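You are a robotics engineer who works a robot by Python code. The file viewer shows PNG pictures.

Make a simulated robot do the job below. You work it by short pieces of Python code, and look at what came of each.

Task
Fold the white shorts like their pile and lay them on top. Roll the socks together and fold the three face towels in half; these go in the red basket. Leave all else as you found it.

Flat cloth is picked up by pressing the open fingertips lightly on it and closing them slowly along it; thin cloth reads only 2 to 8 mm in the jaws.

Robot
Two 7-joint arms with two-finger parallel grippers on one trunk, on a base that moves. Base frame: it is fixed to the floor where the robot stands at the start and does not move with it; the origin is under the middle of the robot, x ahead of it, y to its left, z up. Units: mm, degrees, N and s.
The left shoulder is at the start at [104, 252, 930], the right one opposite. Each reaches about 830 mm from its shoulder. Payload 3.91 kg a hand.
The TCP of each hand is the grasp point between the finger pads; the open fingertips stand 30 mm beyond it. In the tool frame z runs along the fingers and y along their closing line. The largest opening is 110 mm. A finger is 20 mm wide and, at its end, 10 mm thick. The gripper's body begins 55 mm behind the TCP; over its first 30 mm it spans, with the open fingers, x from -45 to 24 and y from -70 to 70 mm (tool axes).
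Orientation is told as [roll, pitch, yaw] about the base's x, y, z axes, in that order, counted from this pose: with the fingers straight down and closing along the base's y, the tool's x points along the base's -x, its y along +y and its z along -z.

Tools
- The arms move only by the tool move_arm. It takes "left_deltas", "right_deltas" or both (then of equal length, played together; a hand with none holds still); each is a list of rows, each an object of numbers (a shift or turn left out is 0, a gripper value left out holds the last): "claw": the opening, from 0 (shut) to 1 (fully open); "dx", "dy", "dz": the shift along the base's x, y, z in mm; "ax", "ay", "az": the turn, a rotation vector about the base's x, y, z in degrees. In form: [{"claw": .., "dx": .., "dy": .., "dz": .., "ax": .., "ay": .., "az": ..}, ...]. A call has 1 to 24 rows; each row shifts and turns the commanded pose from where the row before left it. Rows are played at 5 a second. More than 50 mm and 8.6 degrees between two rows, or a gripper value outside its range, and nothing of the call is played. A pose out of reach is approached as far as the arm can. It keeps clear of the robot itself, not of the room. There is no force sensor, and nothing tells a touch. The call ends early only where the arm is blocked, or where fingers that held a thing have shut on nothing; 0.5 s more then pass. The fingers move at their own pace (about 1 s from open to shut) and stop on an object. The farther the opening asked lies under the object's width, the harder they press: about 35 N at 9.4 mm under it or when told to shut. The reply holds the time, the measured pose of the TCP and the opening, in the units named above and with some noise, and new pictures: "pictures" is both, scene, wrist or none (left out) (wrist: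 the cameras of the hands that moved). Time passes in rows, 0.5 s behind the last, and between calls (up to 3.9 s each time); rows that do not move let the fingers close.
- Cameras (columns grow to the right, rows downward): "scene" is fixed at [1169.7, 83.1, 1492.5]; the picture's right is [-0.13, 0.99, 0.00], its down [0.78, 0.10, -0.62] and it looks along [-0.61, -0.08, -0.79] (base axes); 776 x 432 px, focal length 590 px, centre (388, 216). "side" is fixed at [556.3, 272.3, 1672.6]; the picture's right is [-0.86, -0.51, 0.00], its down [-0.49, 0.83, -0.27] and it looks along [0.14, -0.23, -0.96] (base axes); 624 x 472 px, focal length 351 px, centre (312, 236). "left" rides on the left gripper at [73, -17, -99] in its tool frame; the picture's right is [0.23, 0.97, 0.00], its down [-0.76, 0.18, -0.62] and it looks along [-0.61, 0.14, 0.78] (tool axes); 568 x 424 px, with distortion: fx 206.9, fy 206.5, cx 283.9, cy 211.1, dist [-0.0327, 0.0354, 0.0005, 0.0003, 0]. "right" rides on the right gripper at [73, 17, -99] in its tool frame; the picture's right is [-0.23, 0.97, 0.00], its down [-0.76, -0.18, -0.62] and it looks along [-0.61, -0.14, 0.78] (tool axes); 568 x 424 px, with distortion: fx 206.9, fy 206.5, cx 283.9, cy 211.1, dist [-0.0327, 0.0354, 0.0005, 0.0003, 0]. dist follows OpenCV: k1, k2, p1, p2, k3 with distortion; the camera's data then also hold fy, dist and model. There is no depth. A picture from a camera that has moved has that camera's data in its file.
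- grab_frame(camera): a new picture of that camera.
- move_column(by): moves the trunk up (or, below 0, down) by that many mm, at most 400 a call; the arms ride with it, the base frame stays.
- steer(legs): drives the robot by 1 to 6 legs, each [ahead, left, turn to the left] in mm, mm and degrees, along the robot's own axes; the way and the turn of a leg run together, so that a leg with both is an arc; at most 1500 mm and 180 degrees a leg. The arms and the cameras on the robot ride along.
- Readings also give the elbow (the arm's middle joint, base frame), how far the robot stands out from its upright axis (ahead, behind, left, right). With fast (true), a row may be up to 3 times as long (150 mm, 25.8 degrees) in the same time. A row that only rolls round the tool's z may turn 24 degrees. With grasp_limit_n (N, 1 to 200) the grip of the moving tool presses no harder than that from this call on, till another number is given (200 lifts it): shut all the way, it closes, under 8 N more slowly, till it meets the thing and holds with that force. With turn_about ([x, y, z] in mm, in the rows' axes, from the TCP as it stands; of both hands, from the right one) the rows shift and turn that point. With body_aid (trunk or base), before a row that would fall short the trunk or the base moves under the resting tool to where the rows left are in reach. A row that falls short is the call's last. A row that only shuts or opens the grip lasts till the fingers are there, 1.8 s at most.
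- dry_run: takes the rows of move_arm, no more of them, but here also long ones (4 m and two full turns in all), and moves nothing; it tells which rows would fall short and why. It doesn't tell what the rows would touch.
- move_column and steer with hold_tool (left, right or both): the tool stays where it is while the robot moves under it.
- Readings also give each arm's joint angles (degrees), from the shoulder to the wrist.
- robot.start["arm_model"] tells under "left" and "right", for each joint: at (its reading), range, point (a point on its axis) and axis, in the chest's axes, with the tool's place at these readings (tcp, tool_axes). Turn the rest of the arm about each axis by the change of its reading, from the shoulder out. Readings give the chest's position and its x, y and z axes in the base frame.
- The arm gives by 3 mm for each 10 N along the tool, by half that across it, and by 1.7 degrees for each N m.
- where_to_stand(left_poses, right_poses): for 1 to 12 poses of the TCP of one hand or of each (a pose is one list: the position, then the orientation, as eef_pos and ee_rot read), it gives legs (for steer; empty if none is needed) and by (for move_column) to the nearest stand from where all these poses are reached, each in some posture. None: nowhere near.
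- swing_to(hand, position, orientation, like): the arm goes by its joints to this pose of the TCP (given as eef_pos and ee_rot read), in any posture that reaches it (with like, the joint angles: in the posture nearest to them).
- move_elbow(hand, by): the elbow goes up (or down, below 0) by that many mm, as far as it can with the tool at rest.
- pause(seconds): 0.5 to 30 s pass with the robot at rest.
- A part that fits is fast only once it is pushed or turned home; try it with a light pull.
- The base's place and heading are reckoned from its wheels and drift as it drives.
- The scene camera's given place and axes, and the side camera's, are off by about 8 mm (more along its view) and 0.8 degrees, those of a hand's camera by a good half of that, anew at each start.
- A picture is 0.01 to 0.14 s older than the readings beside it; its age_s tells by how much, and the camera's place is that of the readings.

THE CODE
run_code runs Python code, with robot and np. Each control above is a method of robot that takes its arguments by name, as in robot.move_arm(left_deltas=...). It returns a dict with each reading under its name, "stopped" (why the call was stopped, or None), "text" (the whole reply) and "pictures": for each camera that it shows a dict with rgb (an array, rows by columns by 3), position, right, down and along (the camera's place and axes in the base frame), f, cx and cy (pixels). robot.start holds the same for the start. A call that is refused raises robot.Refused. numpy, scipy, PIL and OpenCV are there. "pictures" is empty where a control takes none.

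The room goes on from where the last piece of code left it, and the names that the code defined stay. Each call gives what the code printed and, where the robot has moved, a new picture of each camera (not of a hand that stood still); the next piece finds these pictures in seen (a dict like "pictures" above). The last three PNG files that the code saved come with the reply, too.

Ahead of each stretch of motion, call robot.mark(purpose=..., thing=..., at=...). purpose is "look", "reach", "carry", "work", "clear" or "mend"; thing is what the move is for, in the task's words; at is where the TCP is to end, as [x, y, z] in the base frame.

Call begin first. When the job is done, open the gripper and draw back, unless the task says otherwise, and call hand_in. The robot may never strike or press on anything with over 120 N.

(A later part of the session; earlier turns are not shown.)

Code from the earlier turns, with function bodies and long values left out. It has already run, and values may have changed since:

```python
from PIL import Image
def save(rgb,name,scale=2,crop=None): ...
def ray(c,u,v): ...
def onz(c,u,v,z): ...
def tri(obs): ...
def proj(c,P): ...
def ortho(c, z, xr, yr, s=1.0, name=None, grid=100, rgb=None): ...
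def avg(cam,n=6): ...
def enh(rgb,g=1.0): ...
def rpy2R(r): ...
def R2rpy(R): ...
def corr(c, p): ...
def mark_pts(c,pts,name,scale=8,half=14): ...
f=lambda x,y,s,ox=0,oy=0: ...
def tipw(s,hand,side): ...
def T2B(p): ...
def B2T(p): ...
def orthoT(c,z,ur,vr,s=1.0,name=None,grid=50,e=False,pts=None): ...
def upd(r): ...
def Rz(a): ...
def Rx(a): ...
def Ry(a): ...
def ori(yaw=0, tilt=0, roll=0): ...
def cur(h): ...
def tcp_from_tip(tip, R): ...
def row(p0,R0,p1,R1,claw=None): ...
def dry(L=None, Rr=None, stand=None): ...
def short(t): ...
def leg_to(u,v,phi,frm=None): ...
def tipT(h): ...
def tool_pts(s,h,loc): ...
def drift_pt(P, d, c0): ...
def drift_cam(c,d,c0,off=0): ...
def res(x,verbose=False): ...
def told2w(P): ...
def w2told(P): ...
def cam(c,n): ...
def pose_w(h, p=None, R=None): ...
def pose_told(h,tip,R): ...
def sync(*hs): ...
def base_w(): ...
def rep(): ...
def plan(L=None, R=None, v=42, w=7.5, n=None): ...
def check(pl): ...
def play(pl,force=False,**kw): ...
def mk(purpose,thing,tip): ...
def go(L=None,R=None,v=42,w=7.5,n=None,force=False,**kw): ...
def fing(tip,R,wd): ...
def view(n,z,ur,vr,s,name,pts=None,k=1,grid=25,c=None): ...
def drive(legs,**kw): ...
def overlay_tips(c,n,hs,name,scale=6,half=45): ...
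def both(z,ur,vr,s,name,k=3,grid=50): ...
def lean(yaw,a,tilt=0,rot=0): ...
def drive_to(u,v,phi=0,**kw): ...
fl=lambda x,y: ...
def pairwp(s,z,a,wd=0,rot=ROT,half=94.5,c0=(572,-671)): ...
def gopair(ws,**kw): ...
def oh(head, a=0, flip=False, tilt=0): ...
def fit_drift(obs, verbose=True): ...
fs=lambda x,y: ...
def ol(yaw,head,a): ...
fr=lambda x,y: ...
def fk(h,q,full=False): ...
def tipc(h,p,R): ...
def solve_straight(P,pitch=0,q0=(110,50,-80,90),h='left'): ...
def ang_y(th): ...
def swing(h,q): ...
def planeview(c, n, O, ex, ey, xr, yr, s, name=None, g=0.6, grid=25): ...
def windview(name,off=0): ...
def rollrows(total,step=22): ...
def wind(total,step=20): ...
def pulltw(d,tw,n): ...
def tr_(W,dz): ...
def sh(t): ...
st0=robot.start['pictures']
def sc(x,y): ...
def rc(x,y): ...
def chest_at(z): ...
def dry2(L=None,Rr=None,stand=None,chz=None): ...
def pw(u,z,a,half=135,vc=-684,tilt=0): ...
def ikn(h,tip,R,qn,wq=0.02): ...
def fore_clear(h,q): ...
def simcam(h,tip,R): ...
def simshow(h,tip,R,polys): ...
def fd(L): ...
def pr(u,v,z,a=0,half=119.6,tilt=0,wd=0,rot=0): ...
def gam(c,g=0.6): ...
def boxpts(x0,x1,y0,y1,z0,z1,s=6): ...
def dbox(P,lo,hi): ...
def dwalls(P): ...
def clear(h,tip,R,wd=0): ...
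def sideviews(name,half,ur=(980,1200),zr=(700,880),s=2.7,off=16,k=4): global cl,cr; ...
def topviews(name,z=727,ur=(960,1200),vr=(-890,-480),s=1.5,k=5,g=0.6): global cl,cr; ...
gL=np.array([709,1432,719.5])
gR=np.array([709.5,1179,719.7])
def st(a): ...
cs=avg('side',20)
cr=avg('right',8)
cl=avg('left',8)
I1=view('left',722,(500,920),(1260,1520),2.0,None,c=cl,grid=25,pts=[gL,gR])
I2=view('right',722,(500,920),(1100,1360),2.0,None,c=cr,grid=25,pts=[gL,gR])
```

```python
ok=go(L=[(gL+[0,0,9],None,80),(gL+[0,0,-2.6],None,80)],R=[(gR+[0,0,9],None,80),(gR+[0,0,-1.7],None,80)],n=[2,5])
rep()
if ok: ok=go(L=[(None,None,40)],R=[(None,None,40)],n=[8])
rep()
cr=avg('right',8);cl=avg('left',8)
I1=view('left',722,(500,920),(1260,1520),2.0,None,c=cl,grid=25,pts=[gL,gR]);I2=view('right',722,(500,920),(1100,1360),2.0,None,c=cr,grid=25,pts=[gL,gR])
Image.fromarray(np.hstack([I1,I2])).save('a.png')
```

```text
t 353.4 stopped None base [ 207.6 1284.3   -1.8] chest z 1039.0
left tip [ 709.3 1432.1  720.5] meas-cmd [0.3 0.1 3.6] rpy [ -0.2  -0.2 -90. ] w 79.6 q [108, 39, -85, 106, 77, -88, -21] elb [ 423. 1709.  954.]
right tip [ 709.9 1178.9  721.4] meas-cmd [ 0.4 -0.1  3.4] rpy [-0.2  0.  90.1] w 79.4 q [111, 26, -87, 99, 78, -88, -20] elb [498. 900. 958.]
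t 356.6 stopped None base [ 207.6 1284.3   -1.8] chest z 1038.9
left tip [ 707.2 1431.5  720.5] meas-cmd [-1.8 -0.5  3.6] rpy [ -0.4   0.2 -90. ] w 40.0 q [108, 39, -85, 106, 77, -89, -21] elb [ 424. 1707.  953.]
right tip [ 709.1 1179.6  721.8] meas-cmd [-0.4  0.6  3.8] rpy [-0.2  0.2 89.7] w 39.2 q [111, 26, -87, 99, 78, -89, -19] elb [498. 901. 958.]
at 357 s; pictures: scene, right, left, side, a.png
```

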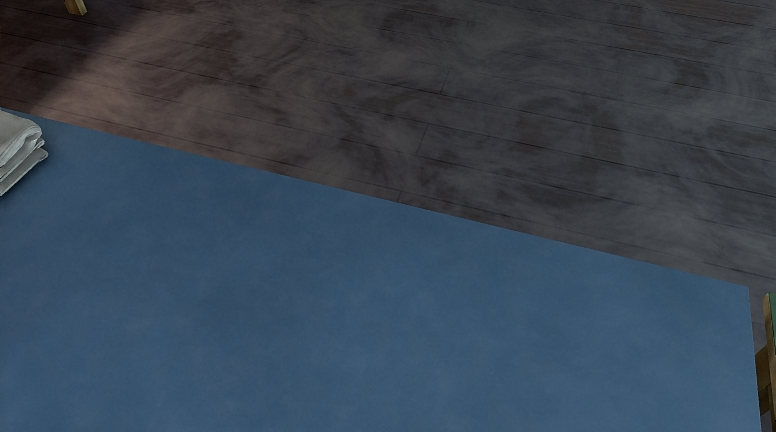

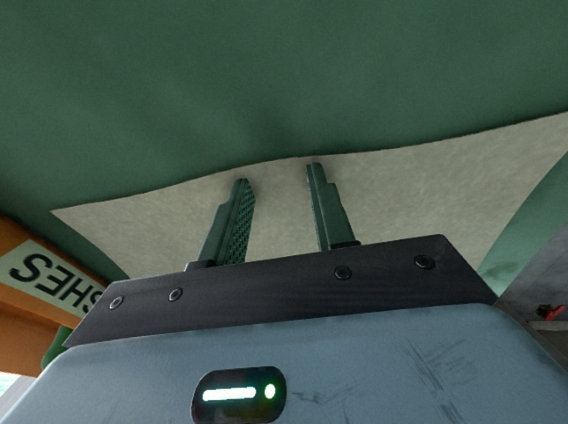

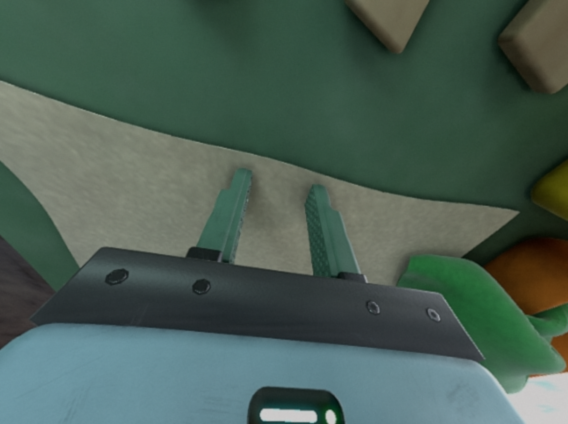

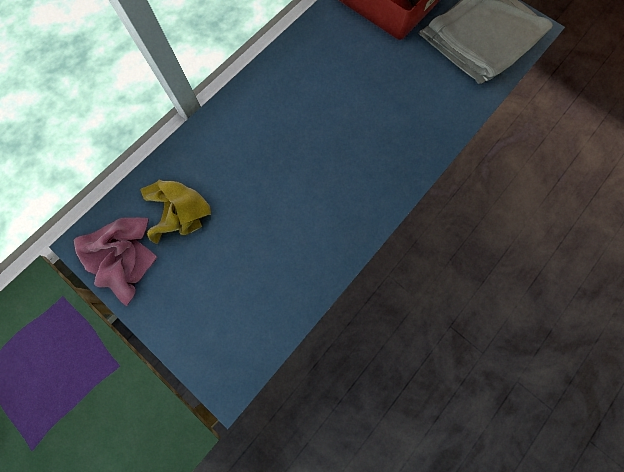

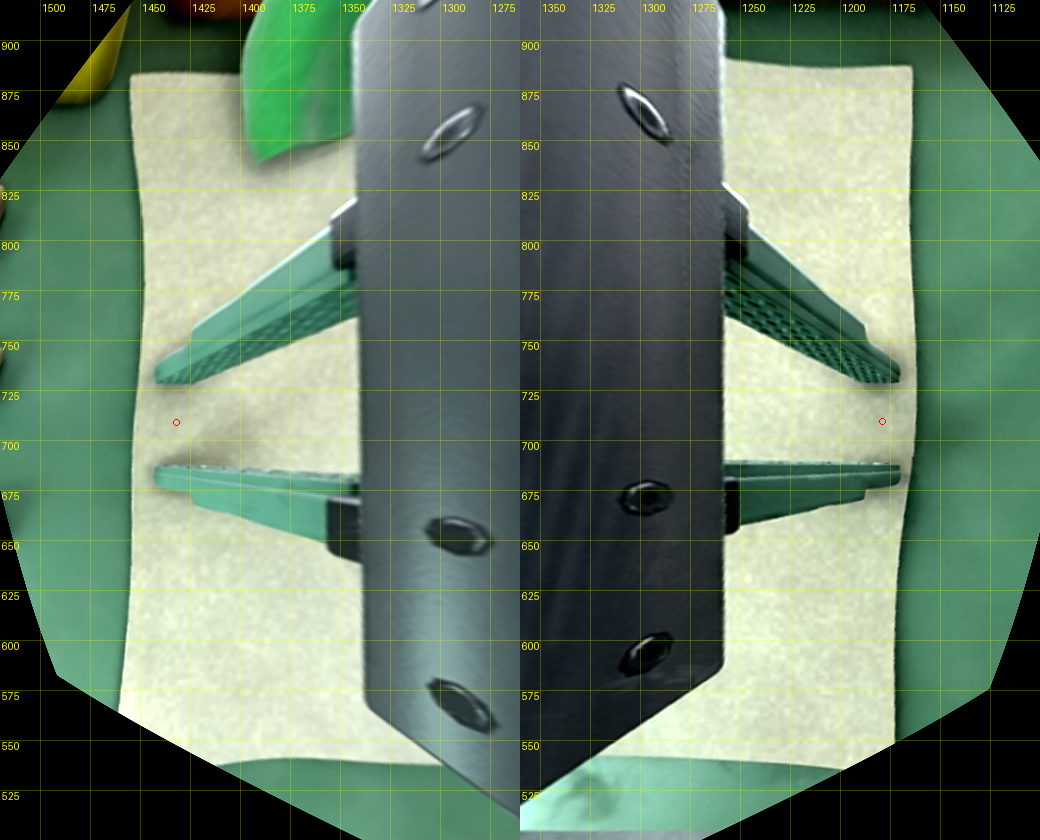

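```python
wp=[pr(933,885,800,0,120,wd=52),pr(933,885,718,0,120,wd=52),pr(900,900,900,5,120)]
for st_ in ((240,900,0),(255,900,0),(270,900,0),(255,940,0),(270,940,0)):
    print(st_,sh(dry2([w[0] for w in wp],[w[1] for w in wp],st_,1036)))
```

```text
(240, 900, 0) OK
(255, 900, 0) OK
(270, 900, 0) OK
(255, 940, 0) OK
(270, 940, 0) OK
at 357 s; pictures: scene, side
```

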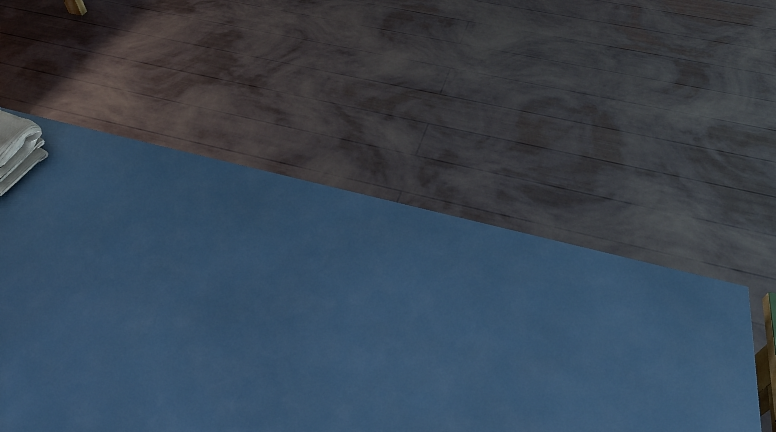

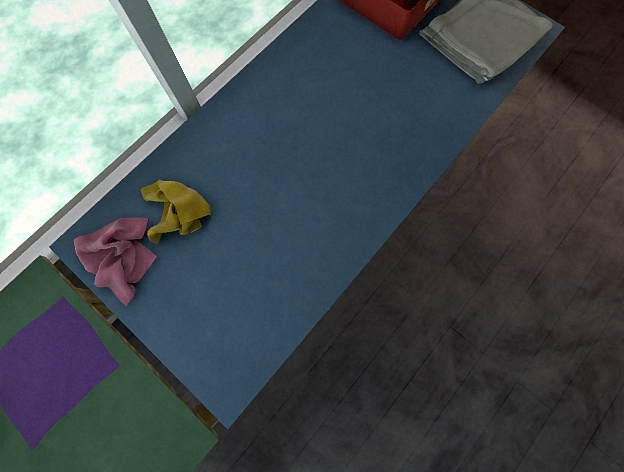

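```python
bw=base_w()
mk('reach','purple face towel',(940,780,720))
ok=gopair([pr(715,1305,780,0,126,wd=46),pr(800,bw[1]-15,910,4,122,wd=52)],v=[25,40])
if ok: drive_to(252,912,0)
rep()
cr=avg('right',10);cl=avg('left',10)
I1=view('left',721.5,(760,1200),(420,1100),1.05,None,c=cl,grid=50);I2=view('right',721.5,(760,1200),(420,1100),1.05,None,c=cr,grid=50)
Image.fromarray(np.hstack([I1,I2])).save('a.png')
```

```text
t 363.0 stopped None base [247.  893.2  -0.3] chest z 1037.9
left tip [ 839.3 1015.3  910.4] meas-cmd [0. 0. 0.] rpy [  4.   -0.1 -88.5] w 53.0 q [127, 25, -77, 84, 87, -103, -30] elb [ 536. 1264. 1048.]
right tip [845.4 771.8 910.1] meas-cmd [0. 0. 0.] rpy [-3.8 -0.1 91.3] w 50.2 q [129, 23, -79, 80, 89, -101, -34] elb [ 591.  542. 1060.]
at 363 s; pictures: scene, right, left, side, a.png
```

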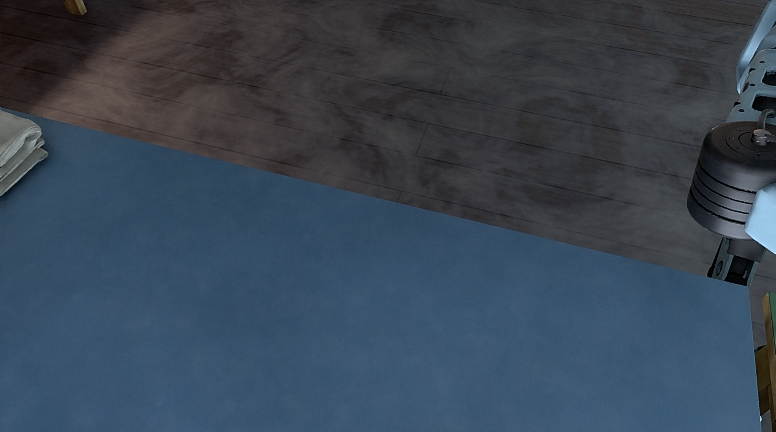

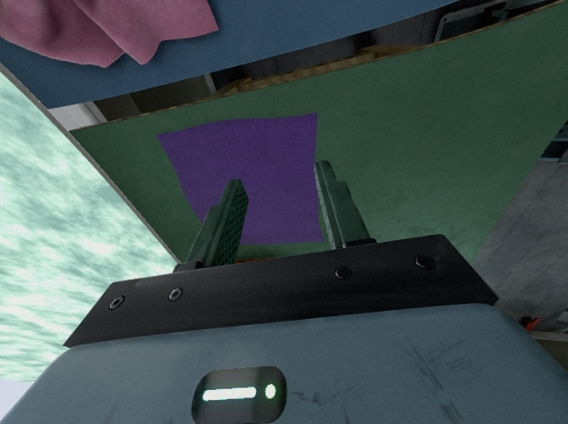

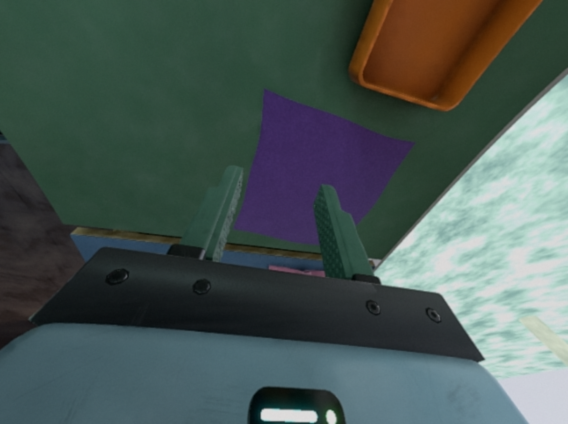

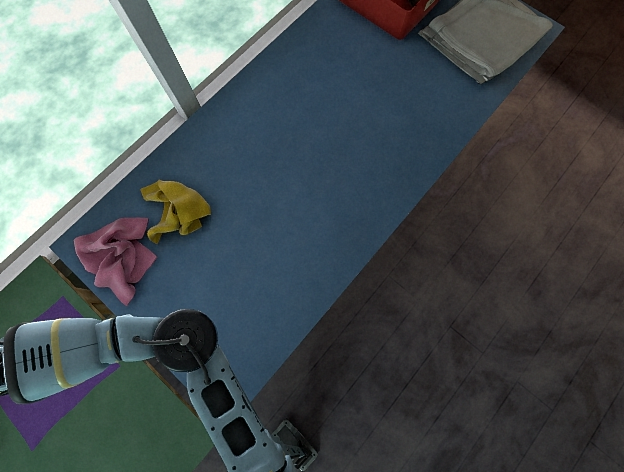

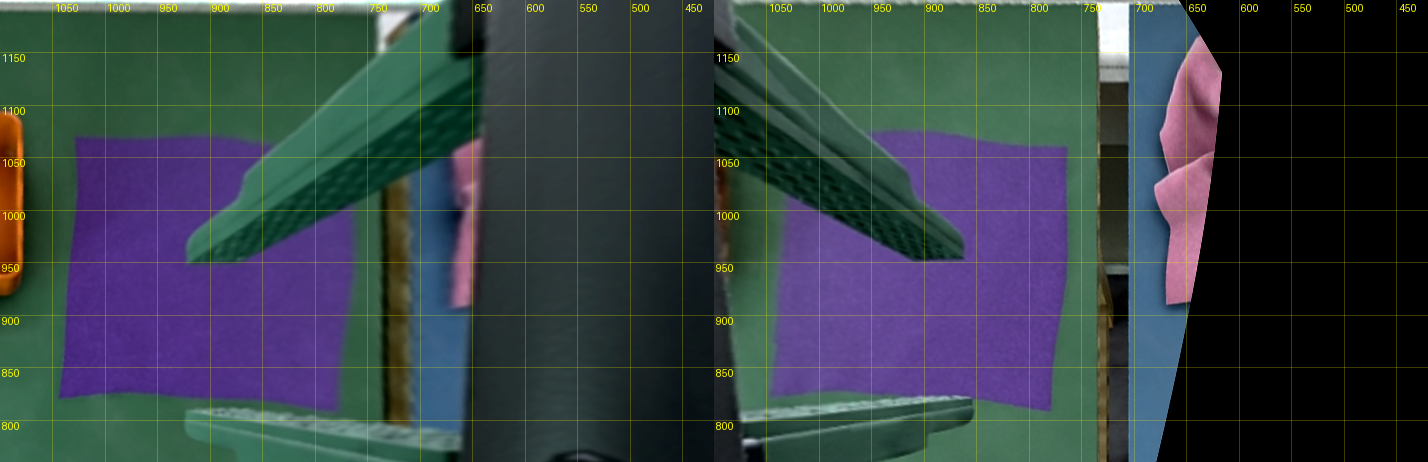

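```python
gL=np.array([946,1017,719.]);gR=np.array([936,784,719.3]);rt=-2.4
mk('reach','purple face towel',gR)
ok=go(L=[(gL+[-8,0,60],ori(-90+rt),52),(gL+[0,0,9],None,52),(gL,None,52)],R=[(gR+[-8,0,60],ori(90+rt),52),(gR+[0,0,9],None,52),(gR,None,52)],n=[4,3,2])
rep()
cr=avg('right',5);cl=avg('left',5)
I1=view('left',722,(780,1100),(850,1110),2.2,None,c=cl,grid=25,pts=[gL,gR]);I2=view('right',722,(780,1100),(700,960),2.2,None,c=cr,grid=25,pts=[gL,gR])
Image.fromarray(np.hstack([I1,I2])).save('a.png')
```

```text
t 366.0 stopped None base [247.  892.9  -0.3] chest z 1038.1
left tip [ 946.  1015.8  723.6] meas-cmd [-0.  -1.2  4.6] rpy [  0.3   0.  -92.7] w 52.0 q [114, 5, -80, 34, 77, -86, -64] elb [ 561. 1149.  969.]
right tip [935.1 783.2 722. ] meas-cmd [-0.9 -0.8  2.7] rpy [-0.1 -0.2 87.6] w 50.0 q [114, 4, -83, 36, 79, -86, -56] elb [596. 655. 973.]
at 366 s; pictures: scene, right, left, side, a.png
```

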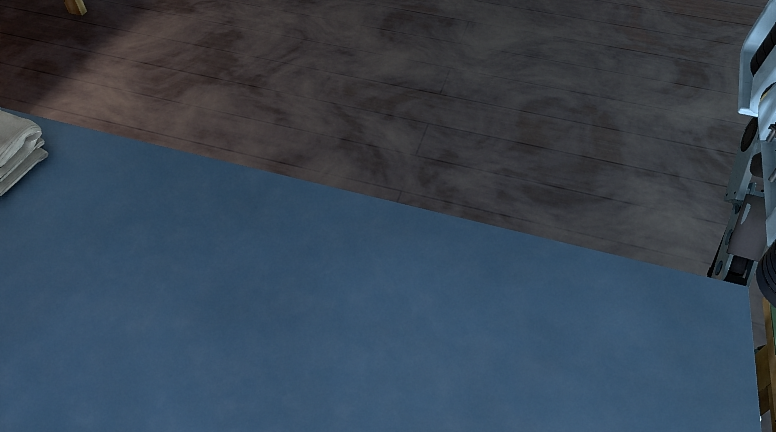

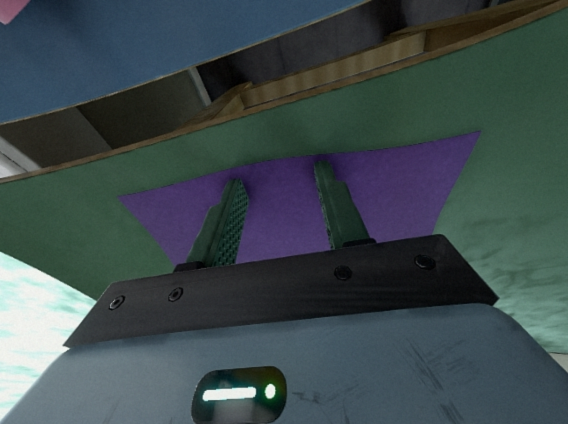

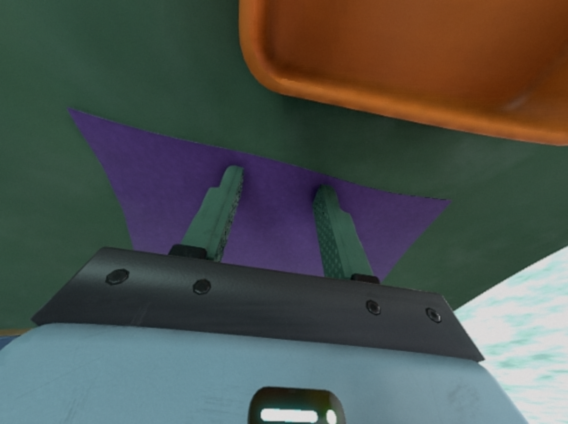

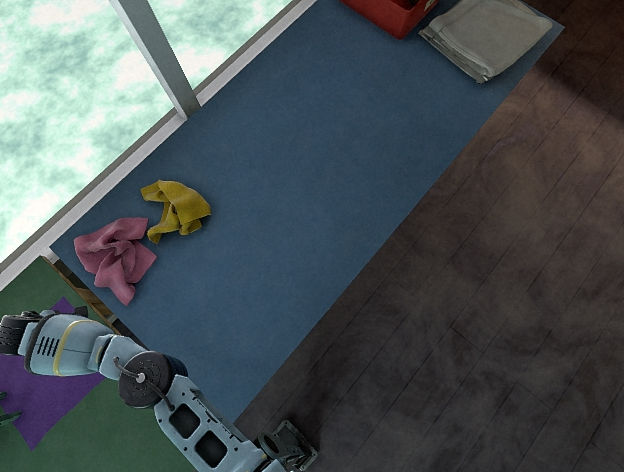

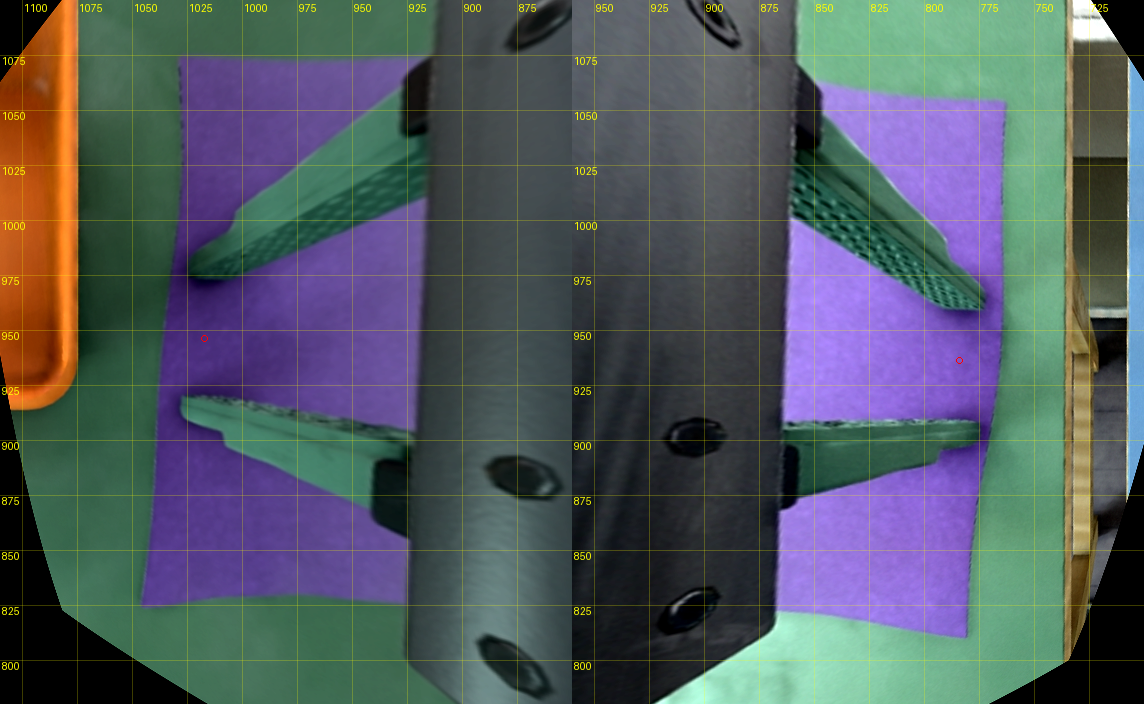

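```python
mk('work','purple face towel',gR)
ok=go(L=[(gL+[0,0,1.8],None,46),(gL+[0,0,2],None,0),(None,None,0)],R=[(gR,None,46),(gR+[0,0,0.4],None,0),(None,None,0)],n=[1,7,1])
rep()
cr=avg('right',5);cl=avg('left',5)
I1=view('left',722,(780,1100),(850,1110),2.2,None,c=cl,grid=25,pts=[gL,gR]);I2=view('right',722,(780,1100),(700,960),2.2,None,c=cr,grid=25,pts=[gL,gR])
Image.fromarray(np.hstack([I1,I2])).save('a.png')
```

```text
t 374.7 stopped None base [247.1 892.9  -0.3] chest z 1039.1
left tip [ 946.8 1016.   723.8] meas-cmd [ 0.8 -1.   2.8] rpy [  0.1  -0.1 -92.6] w 2.0 q [114, 4, -80, 33, 77, -86, -64] elb [ 560. 1146.  970.]
right tip [935.6 783.3 722. ] meas-cmd [-0.4 -0.7  2.3] rpy [-0.2 -0.1 87.5] w 2.0 q [115, 4, -85, 36, 81, -85, -56] elb [597. 656. 976.]
at 375 s; pictures: scene, right, left, side, a.png
```

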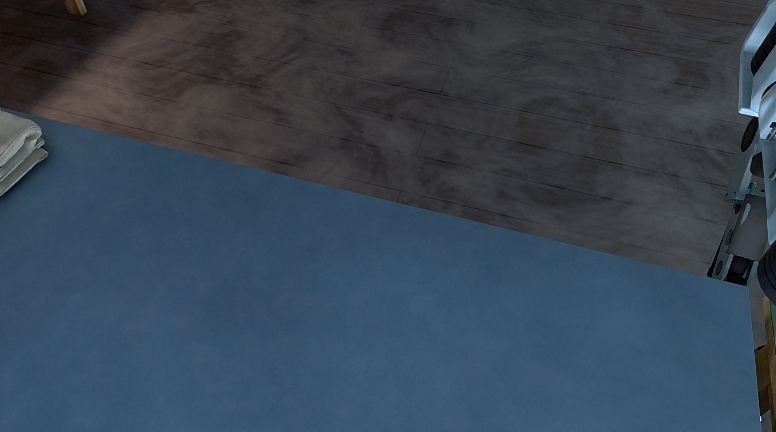

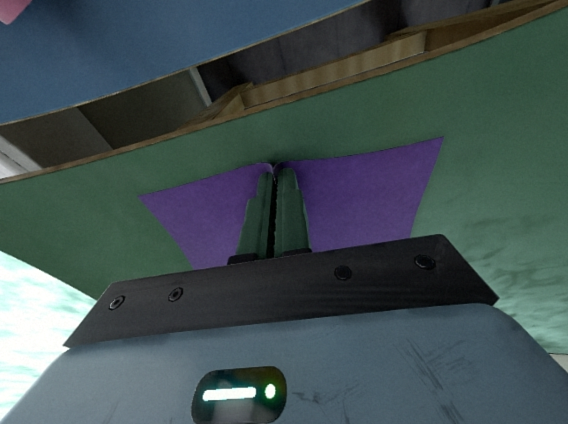

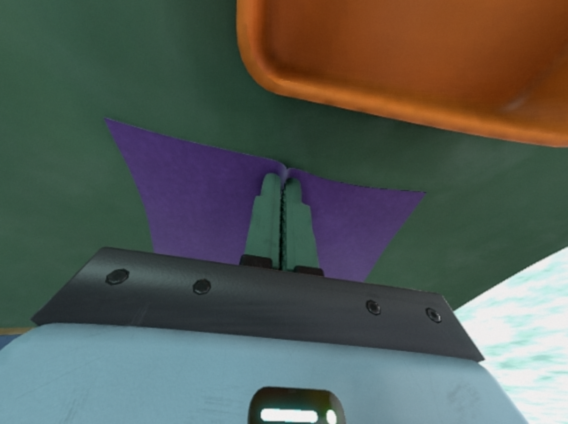

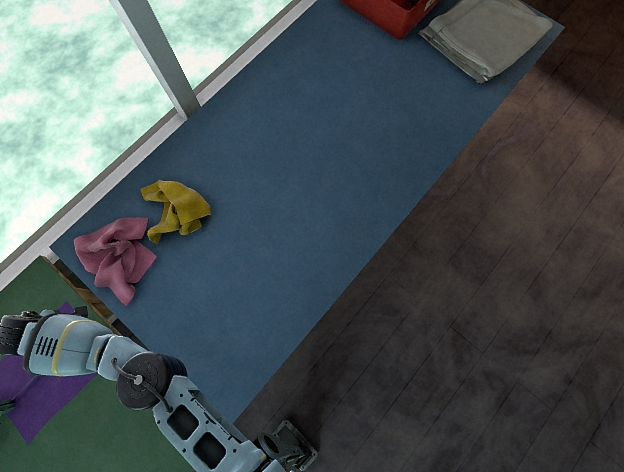

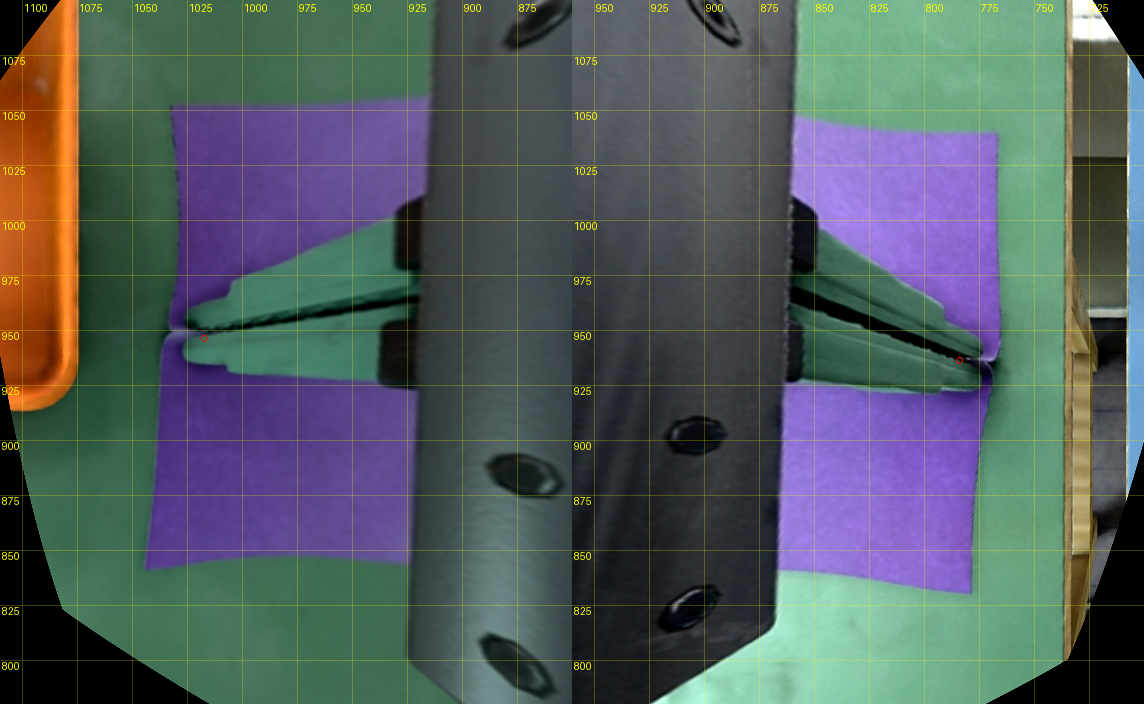

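```python
hf=np.linalg.norm((gL-gR)[:2])/2;cm=(gL+gR)/2;print(hf,cm)
bw=base_w()
mk('work','purple face towel',(bw[0]+530,bw[1]-hf,985))
ok=gopair([pr(cm[0]-8,cm[1],850,3,hf,rot=rt),pr(bw[0]+530,bw[1],985,18,hf)],v=[24,34])
rep()
```

```text
116.60724677308868 [941.   900.5  719.15]
t 377.9 stopped None base [247.1 892.9  -0.3] chest z 1036.4
left tip [ 777.9 1009.5  984.4] meas-cmd [ 0.8 -0.  -0.6] rpy [ 17.7   0.2 -90. ] w 2.0 q [137, 32, -76, 107, 89, -102, -15] elb [ 510. 1297. 1098.]
right tip [777.4 775.6 984.1] meas-cmd [ 0.3 -0.7 -0.9] rpy [-17.7  -0.1  89.9] w 1.8 q [138, 31, -77, 105, 90, -101, -16] elb [ 568.  501. 1104.]
at 378 s; pictures: scene, right, left, side
```

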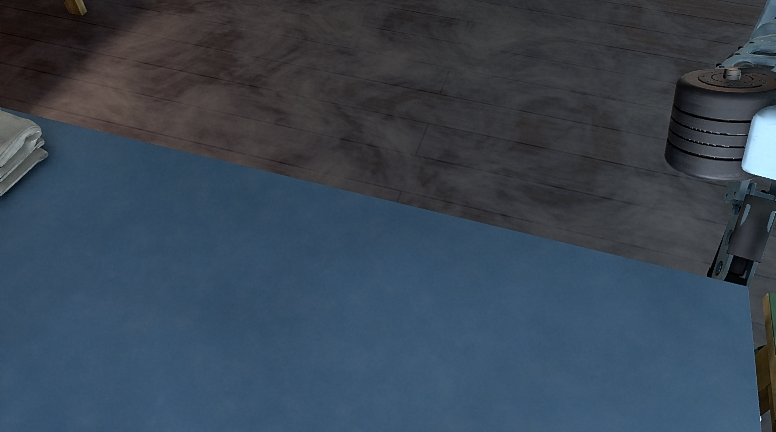

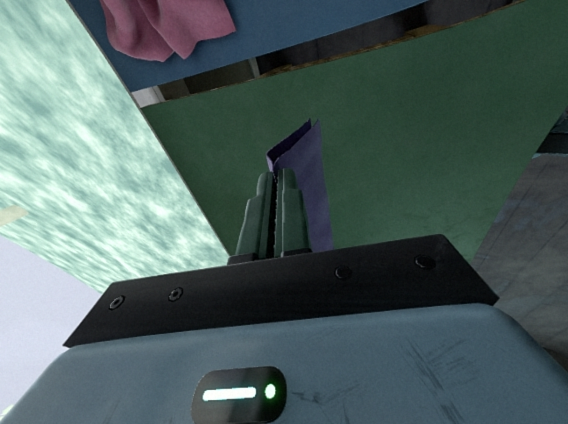

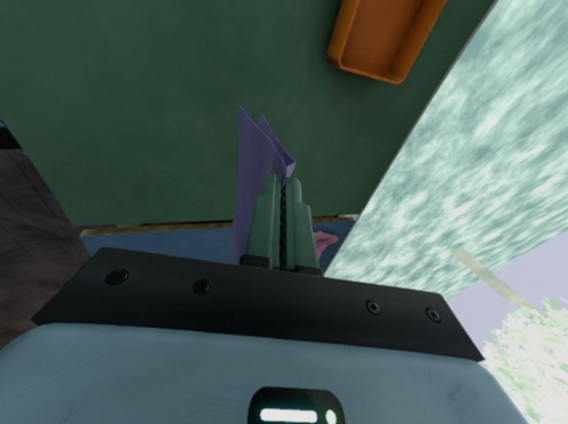

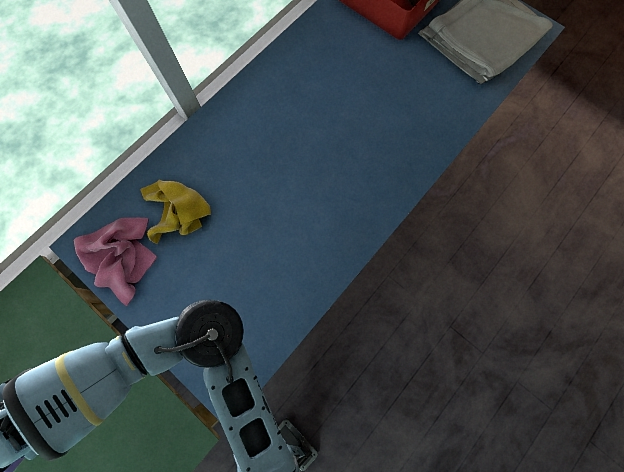

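```python
mk('carry','purple face towel',(1060,-800,745))
drive([[0,-660,0],[78,-870,0]]);rep()
cr=avg('right',8);cl=avg('left',8)
I1=view('left',823,(820,1240),(-930,-430),1.25,None,c=gam(cl),grid=50);I2=view('right',823,(820,1240),(-930,-430),1.25,None,c=gam(cr),grid=50)
I3=view('left',722,(820,1240),(-930,-430),1.25,None,c=gam(cl),grid=50);I4=view('right',722,(820,1240),(-930,-430),1.25,None,c=gam(cr),grid=50)
Image.fromarray(np.vstack([np.hstack([I1,I2]),np.hstack([I3,I4])])).save('a.png')
```

```text
t 393.5 stopped None base [ 340.3 -635.7    1.1] chest z 1036.7
left tip [ 868.  -506.   984.6] meas-cmd [0. 0. 0.] rpy [ 17.8   0.2 -88.6] w 2.0 q [137, 32, -76, 107, 89, -102, -16] elb [ 714. -211. 1099.]
right tip [ 873.8 -739.6  984.5] meas-cmd [0. 0. 0.] rpy [-17.9  -0.1  91.4] w 1.8 q [138, 31, -77, 105, 90, -101, -16] elb [  792. -1006.  1104.]
at 394 s; pictures: scene, right, left, side, a.png
```

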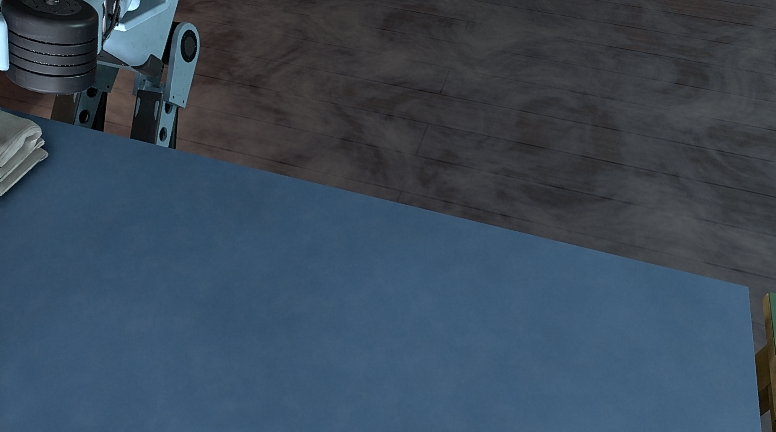

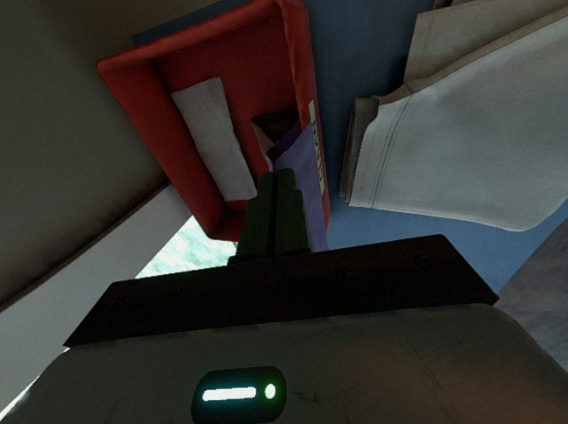

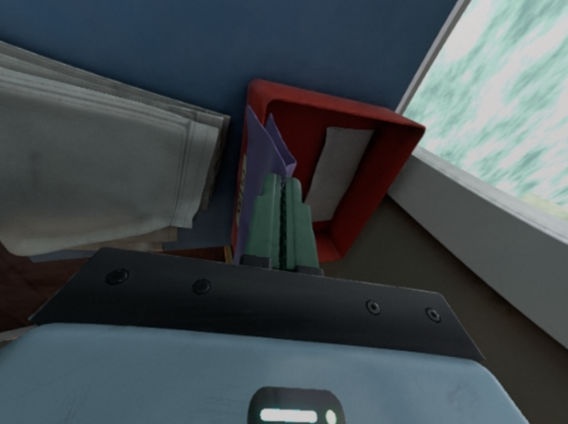

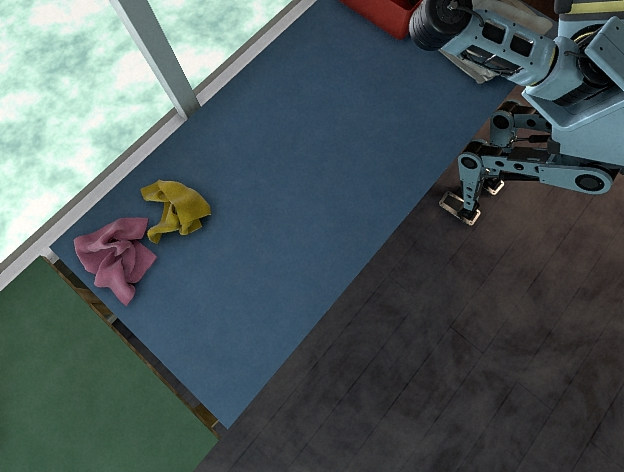

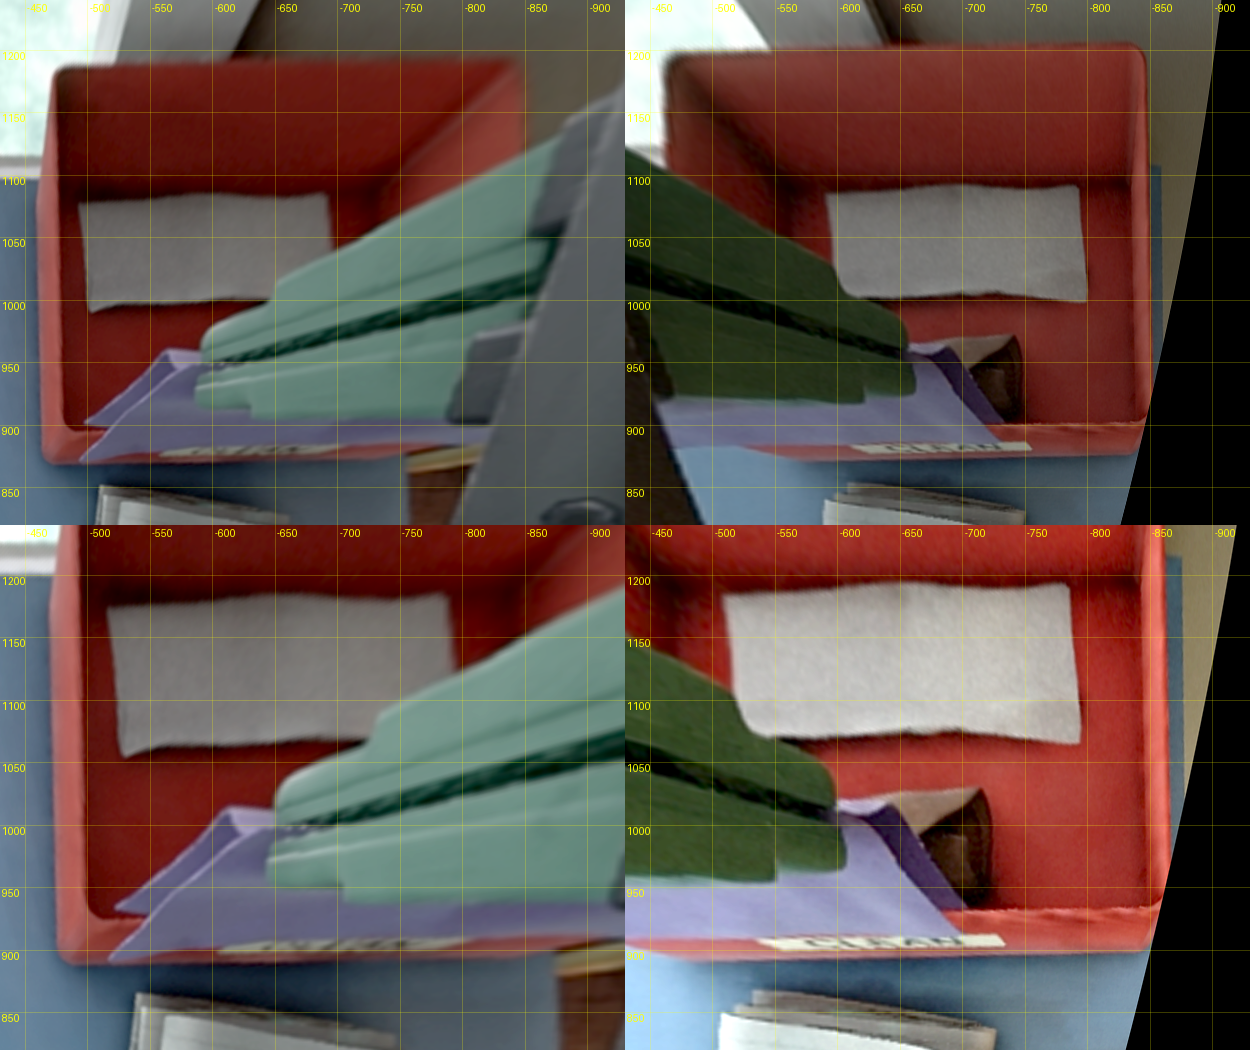

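```python
def fd2(L):
    fit_drift([(c,n,tuple(proj(cam(c,n),T2B(np.array(s,float)))),np.array(t,float)) for c,n,s,t in L])
fd2([(cl,'left',(1175,-516,722),(1157,-542,727)),(cl,'left',(1054,-528,722),(1037,-550,727)),(cr,'right',(1192,-784,722),(1161,-809,727)),(cr,'right',(1065,-794,722),(1036,-815,727)),(cl,'left',(895,-474,823),(875,-494,823)),(cr,'right',(901,-848,823),(875,-869,823))])
rep()
vc=-680
ok=gopair([pr(1085,vc,955,46,hf,-5)],v=34)
rep()
cr=avg('right',8);cl=avg('left',8)
I1=view('left',823,(900,1240),(-930,-430),1.25,None,c=gam(cl),grid=50);I2=view('right',823,(900,1240),(-930,-430),1.25,None,c=gam(cr),grid=50)
I3=view('left',727,(900,1240),(-930,-430),1.25,None,c=gam(cl),grid=50);I4=view('right',727,(900,1240),(-930,-430),1.25,None,c=gam(cr),grid=50)
Image.fromarray(np.vstack([np.hstack([I1,I2]),np.hstack([I3,I4])])).save('a.png')
```

```text
drift [-56.98  18.08  -6.04] was [-36.3  18.7   0. ] -4.54 res [-4.1  0.9 -3.8  0.2  1.6 -2.   1.1 -2.6  3.9  1.   0.   1.9]
t 393.5 stopped None base [ 320.1 -640.1   -0.4] chest z 1036.7
left tip [ 851.  -524.3  984.6] meas-cmd [0. 0. 0.] rpy [ 17.8   0.2 -90.1] w 2.0 q [137, 32, -76, 107, 89, -102, -16] elb [ 714. -211. 1099.]
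right tip [ 850.7 -758.   984.5] meas-cmd [0. 0. 0.] rpy [-17.9  -0.1  89.9] w 1.8 q [138, 31, -77, 105, 90, -101, -16] elb [  792. -1006.  1104.]
t 395.5 stopped None base [ 320.1 -640.2   -0.4] chest z 1037.5
left tip [1084.9 -563.8  955.4] meas-cmd [-0.1 -0.4  0.4] rpy [ 45.9   3.4 -86.3] w 2.0 q [132, 14, -87, 70, 53, -76, -28] elb [ 761. -307. 1069.]
right tip [1084.7 -797.4  955.1] meas-cmd [-0.3 -0.8  0.1] rpy [-46.    3.8  86.5] w 2.0 q [132, 24, -87, 76, 55, -74, -33] elb [ 811. -965. 1069.]
at 398 s; pictures: scene, right, left, side, a.png
```

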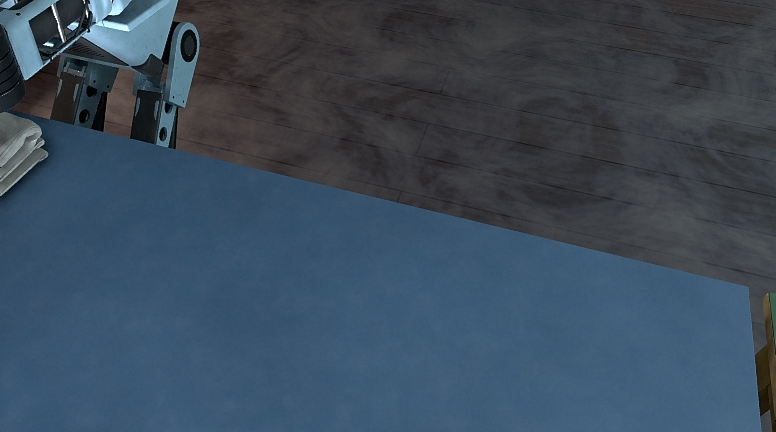

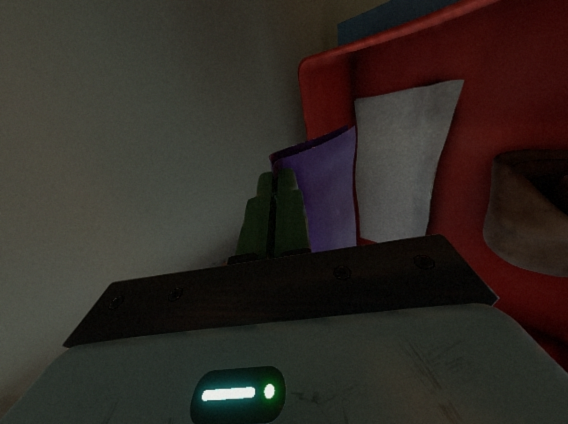

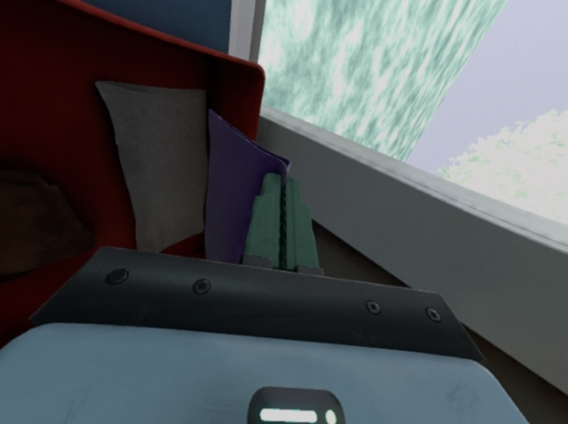

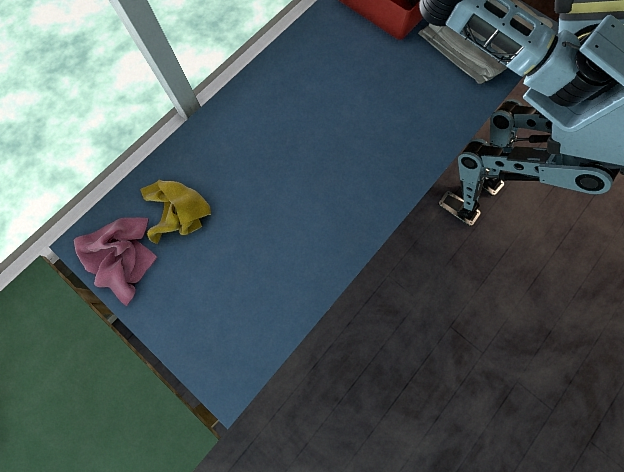

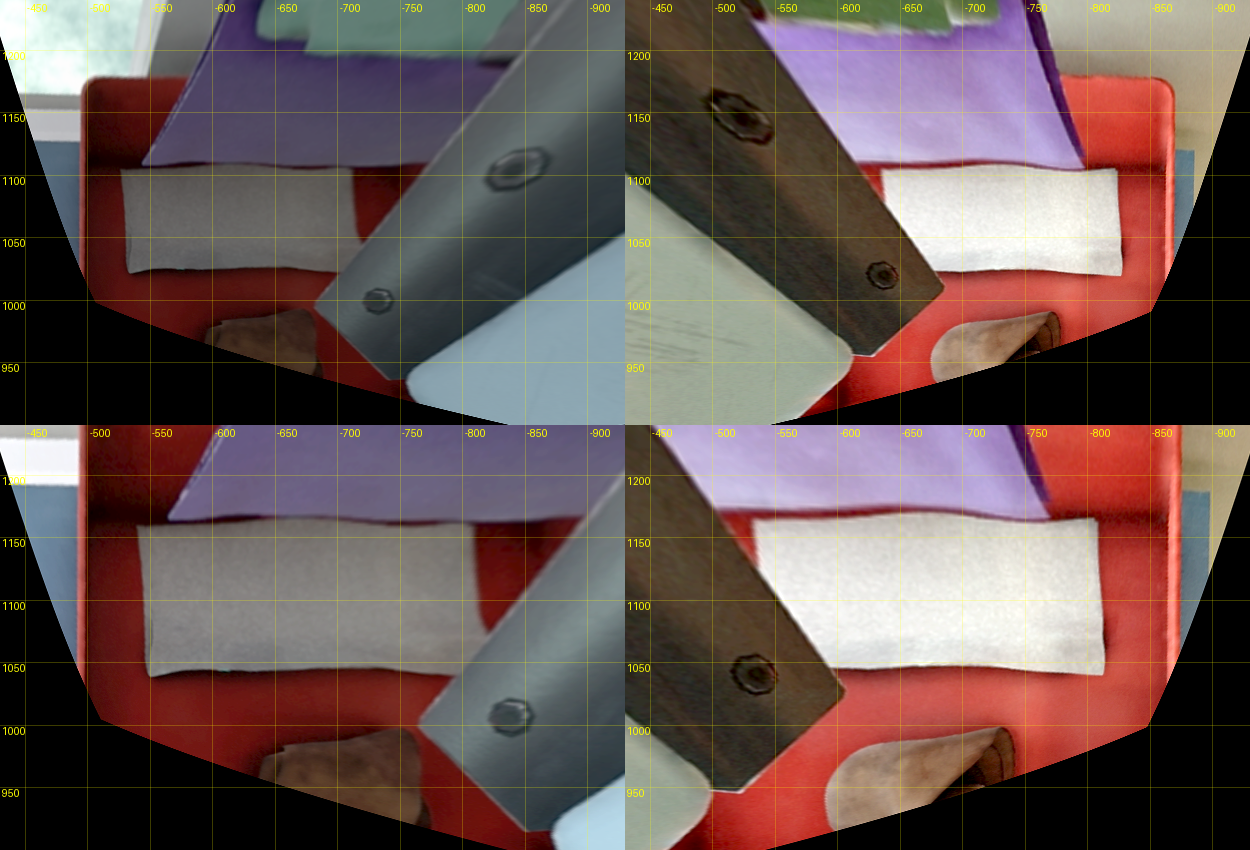

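```python
ROLL=[(892,-747,724),(992,-613,772)]
ws=[pr(1136,vc,915,50,hf,-5),pr(1156,vc,839,52,hf,-5),pr(1138,vc,822,48,hf,-5),pr(1109,vc,796,44,hf,-5),pr(1087,vc,773,41,hf,-6),pr(1071,vc,757,35,hf,-8),pr(1060,vc,746,29,hf,-9)]
for w_ in ws[-3:]: print(clear('left',*w_[0]),clear('right',*w_[1]))
ok=gopair(ws[:2],v=[28,20])
if ok: ok=gopair(ws[2:],v=12)
rep()
topviews('a.png',z=731)
```

```text
{'body': 48, 'cam': 22, 'fing': 53, 'cyl': 59, 'wrist': 75, 'roll': 14, 'low': 765, 'umax': 1097} {'body': 52, 'cam': 22, 'fing': 57, 'cyl': 62, 'wrist': 75, 'roll': 14, 'low': 765, 'umax': 1097}
{'body': 48, 'cam': 19, 'fing': 53, 'cyl': 60, 'wrist': 74, 'roll': 8, 'low': 750, 'umax': 1082} {'body': 48, 'cam': 20, 'fing': 57, 'cyl': 63, 'wrist': 74, 'roll': 8, 'low': 750, 'umax': 1082}
{'body': 47, 'cam': 20, 'fing': 54, 'cyl': 60, 'wrist': 79, 'roll': 7, 'low': 740, 'umax': 1071} {'body': 47, 'cam': 20, 'fing': 58, 'cyl': 64, 'wrist': 79, 'roll': 7, 'low': 740, 'umax': 1071}
t 404.1 stopped None base [ 320.  -640.2   -0.4] chest z 1037.8
left tip [1060.8 -563.9  745.7] meas-cmd [ 0.8 -0.5 -0.3] rpy [ 29.4   7.7 -85.7] w 2.0 q [116, 7, -93, 57, 56, -73, -30] elb [ 768. -343.  978.]
right tip [1059.9 -797.   746.1] meas-cmd [-0.1 -0.4  0.1] rpy [-29.4   7.9  85.8] w 1.8 q [117, 18, -92, 65, 56, -71, -34] elb [ 817. -931.  981.]
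at 404 s; pictures: scene, right, left, side, a.png, w.png
```

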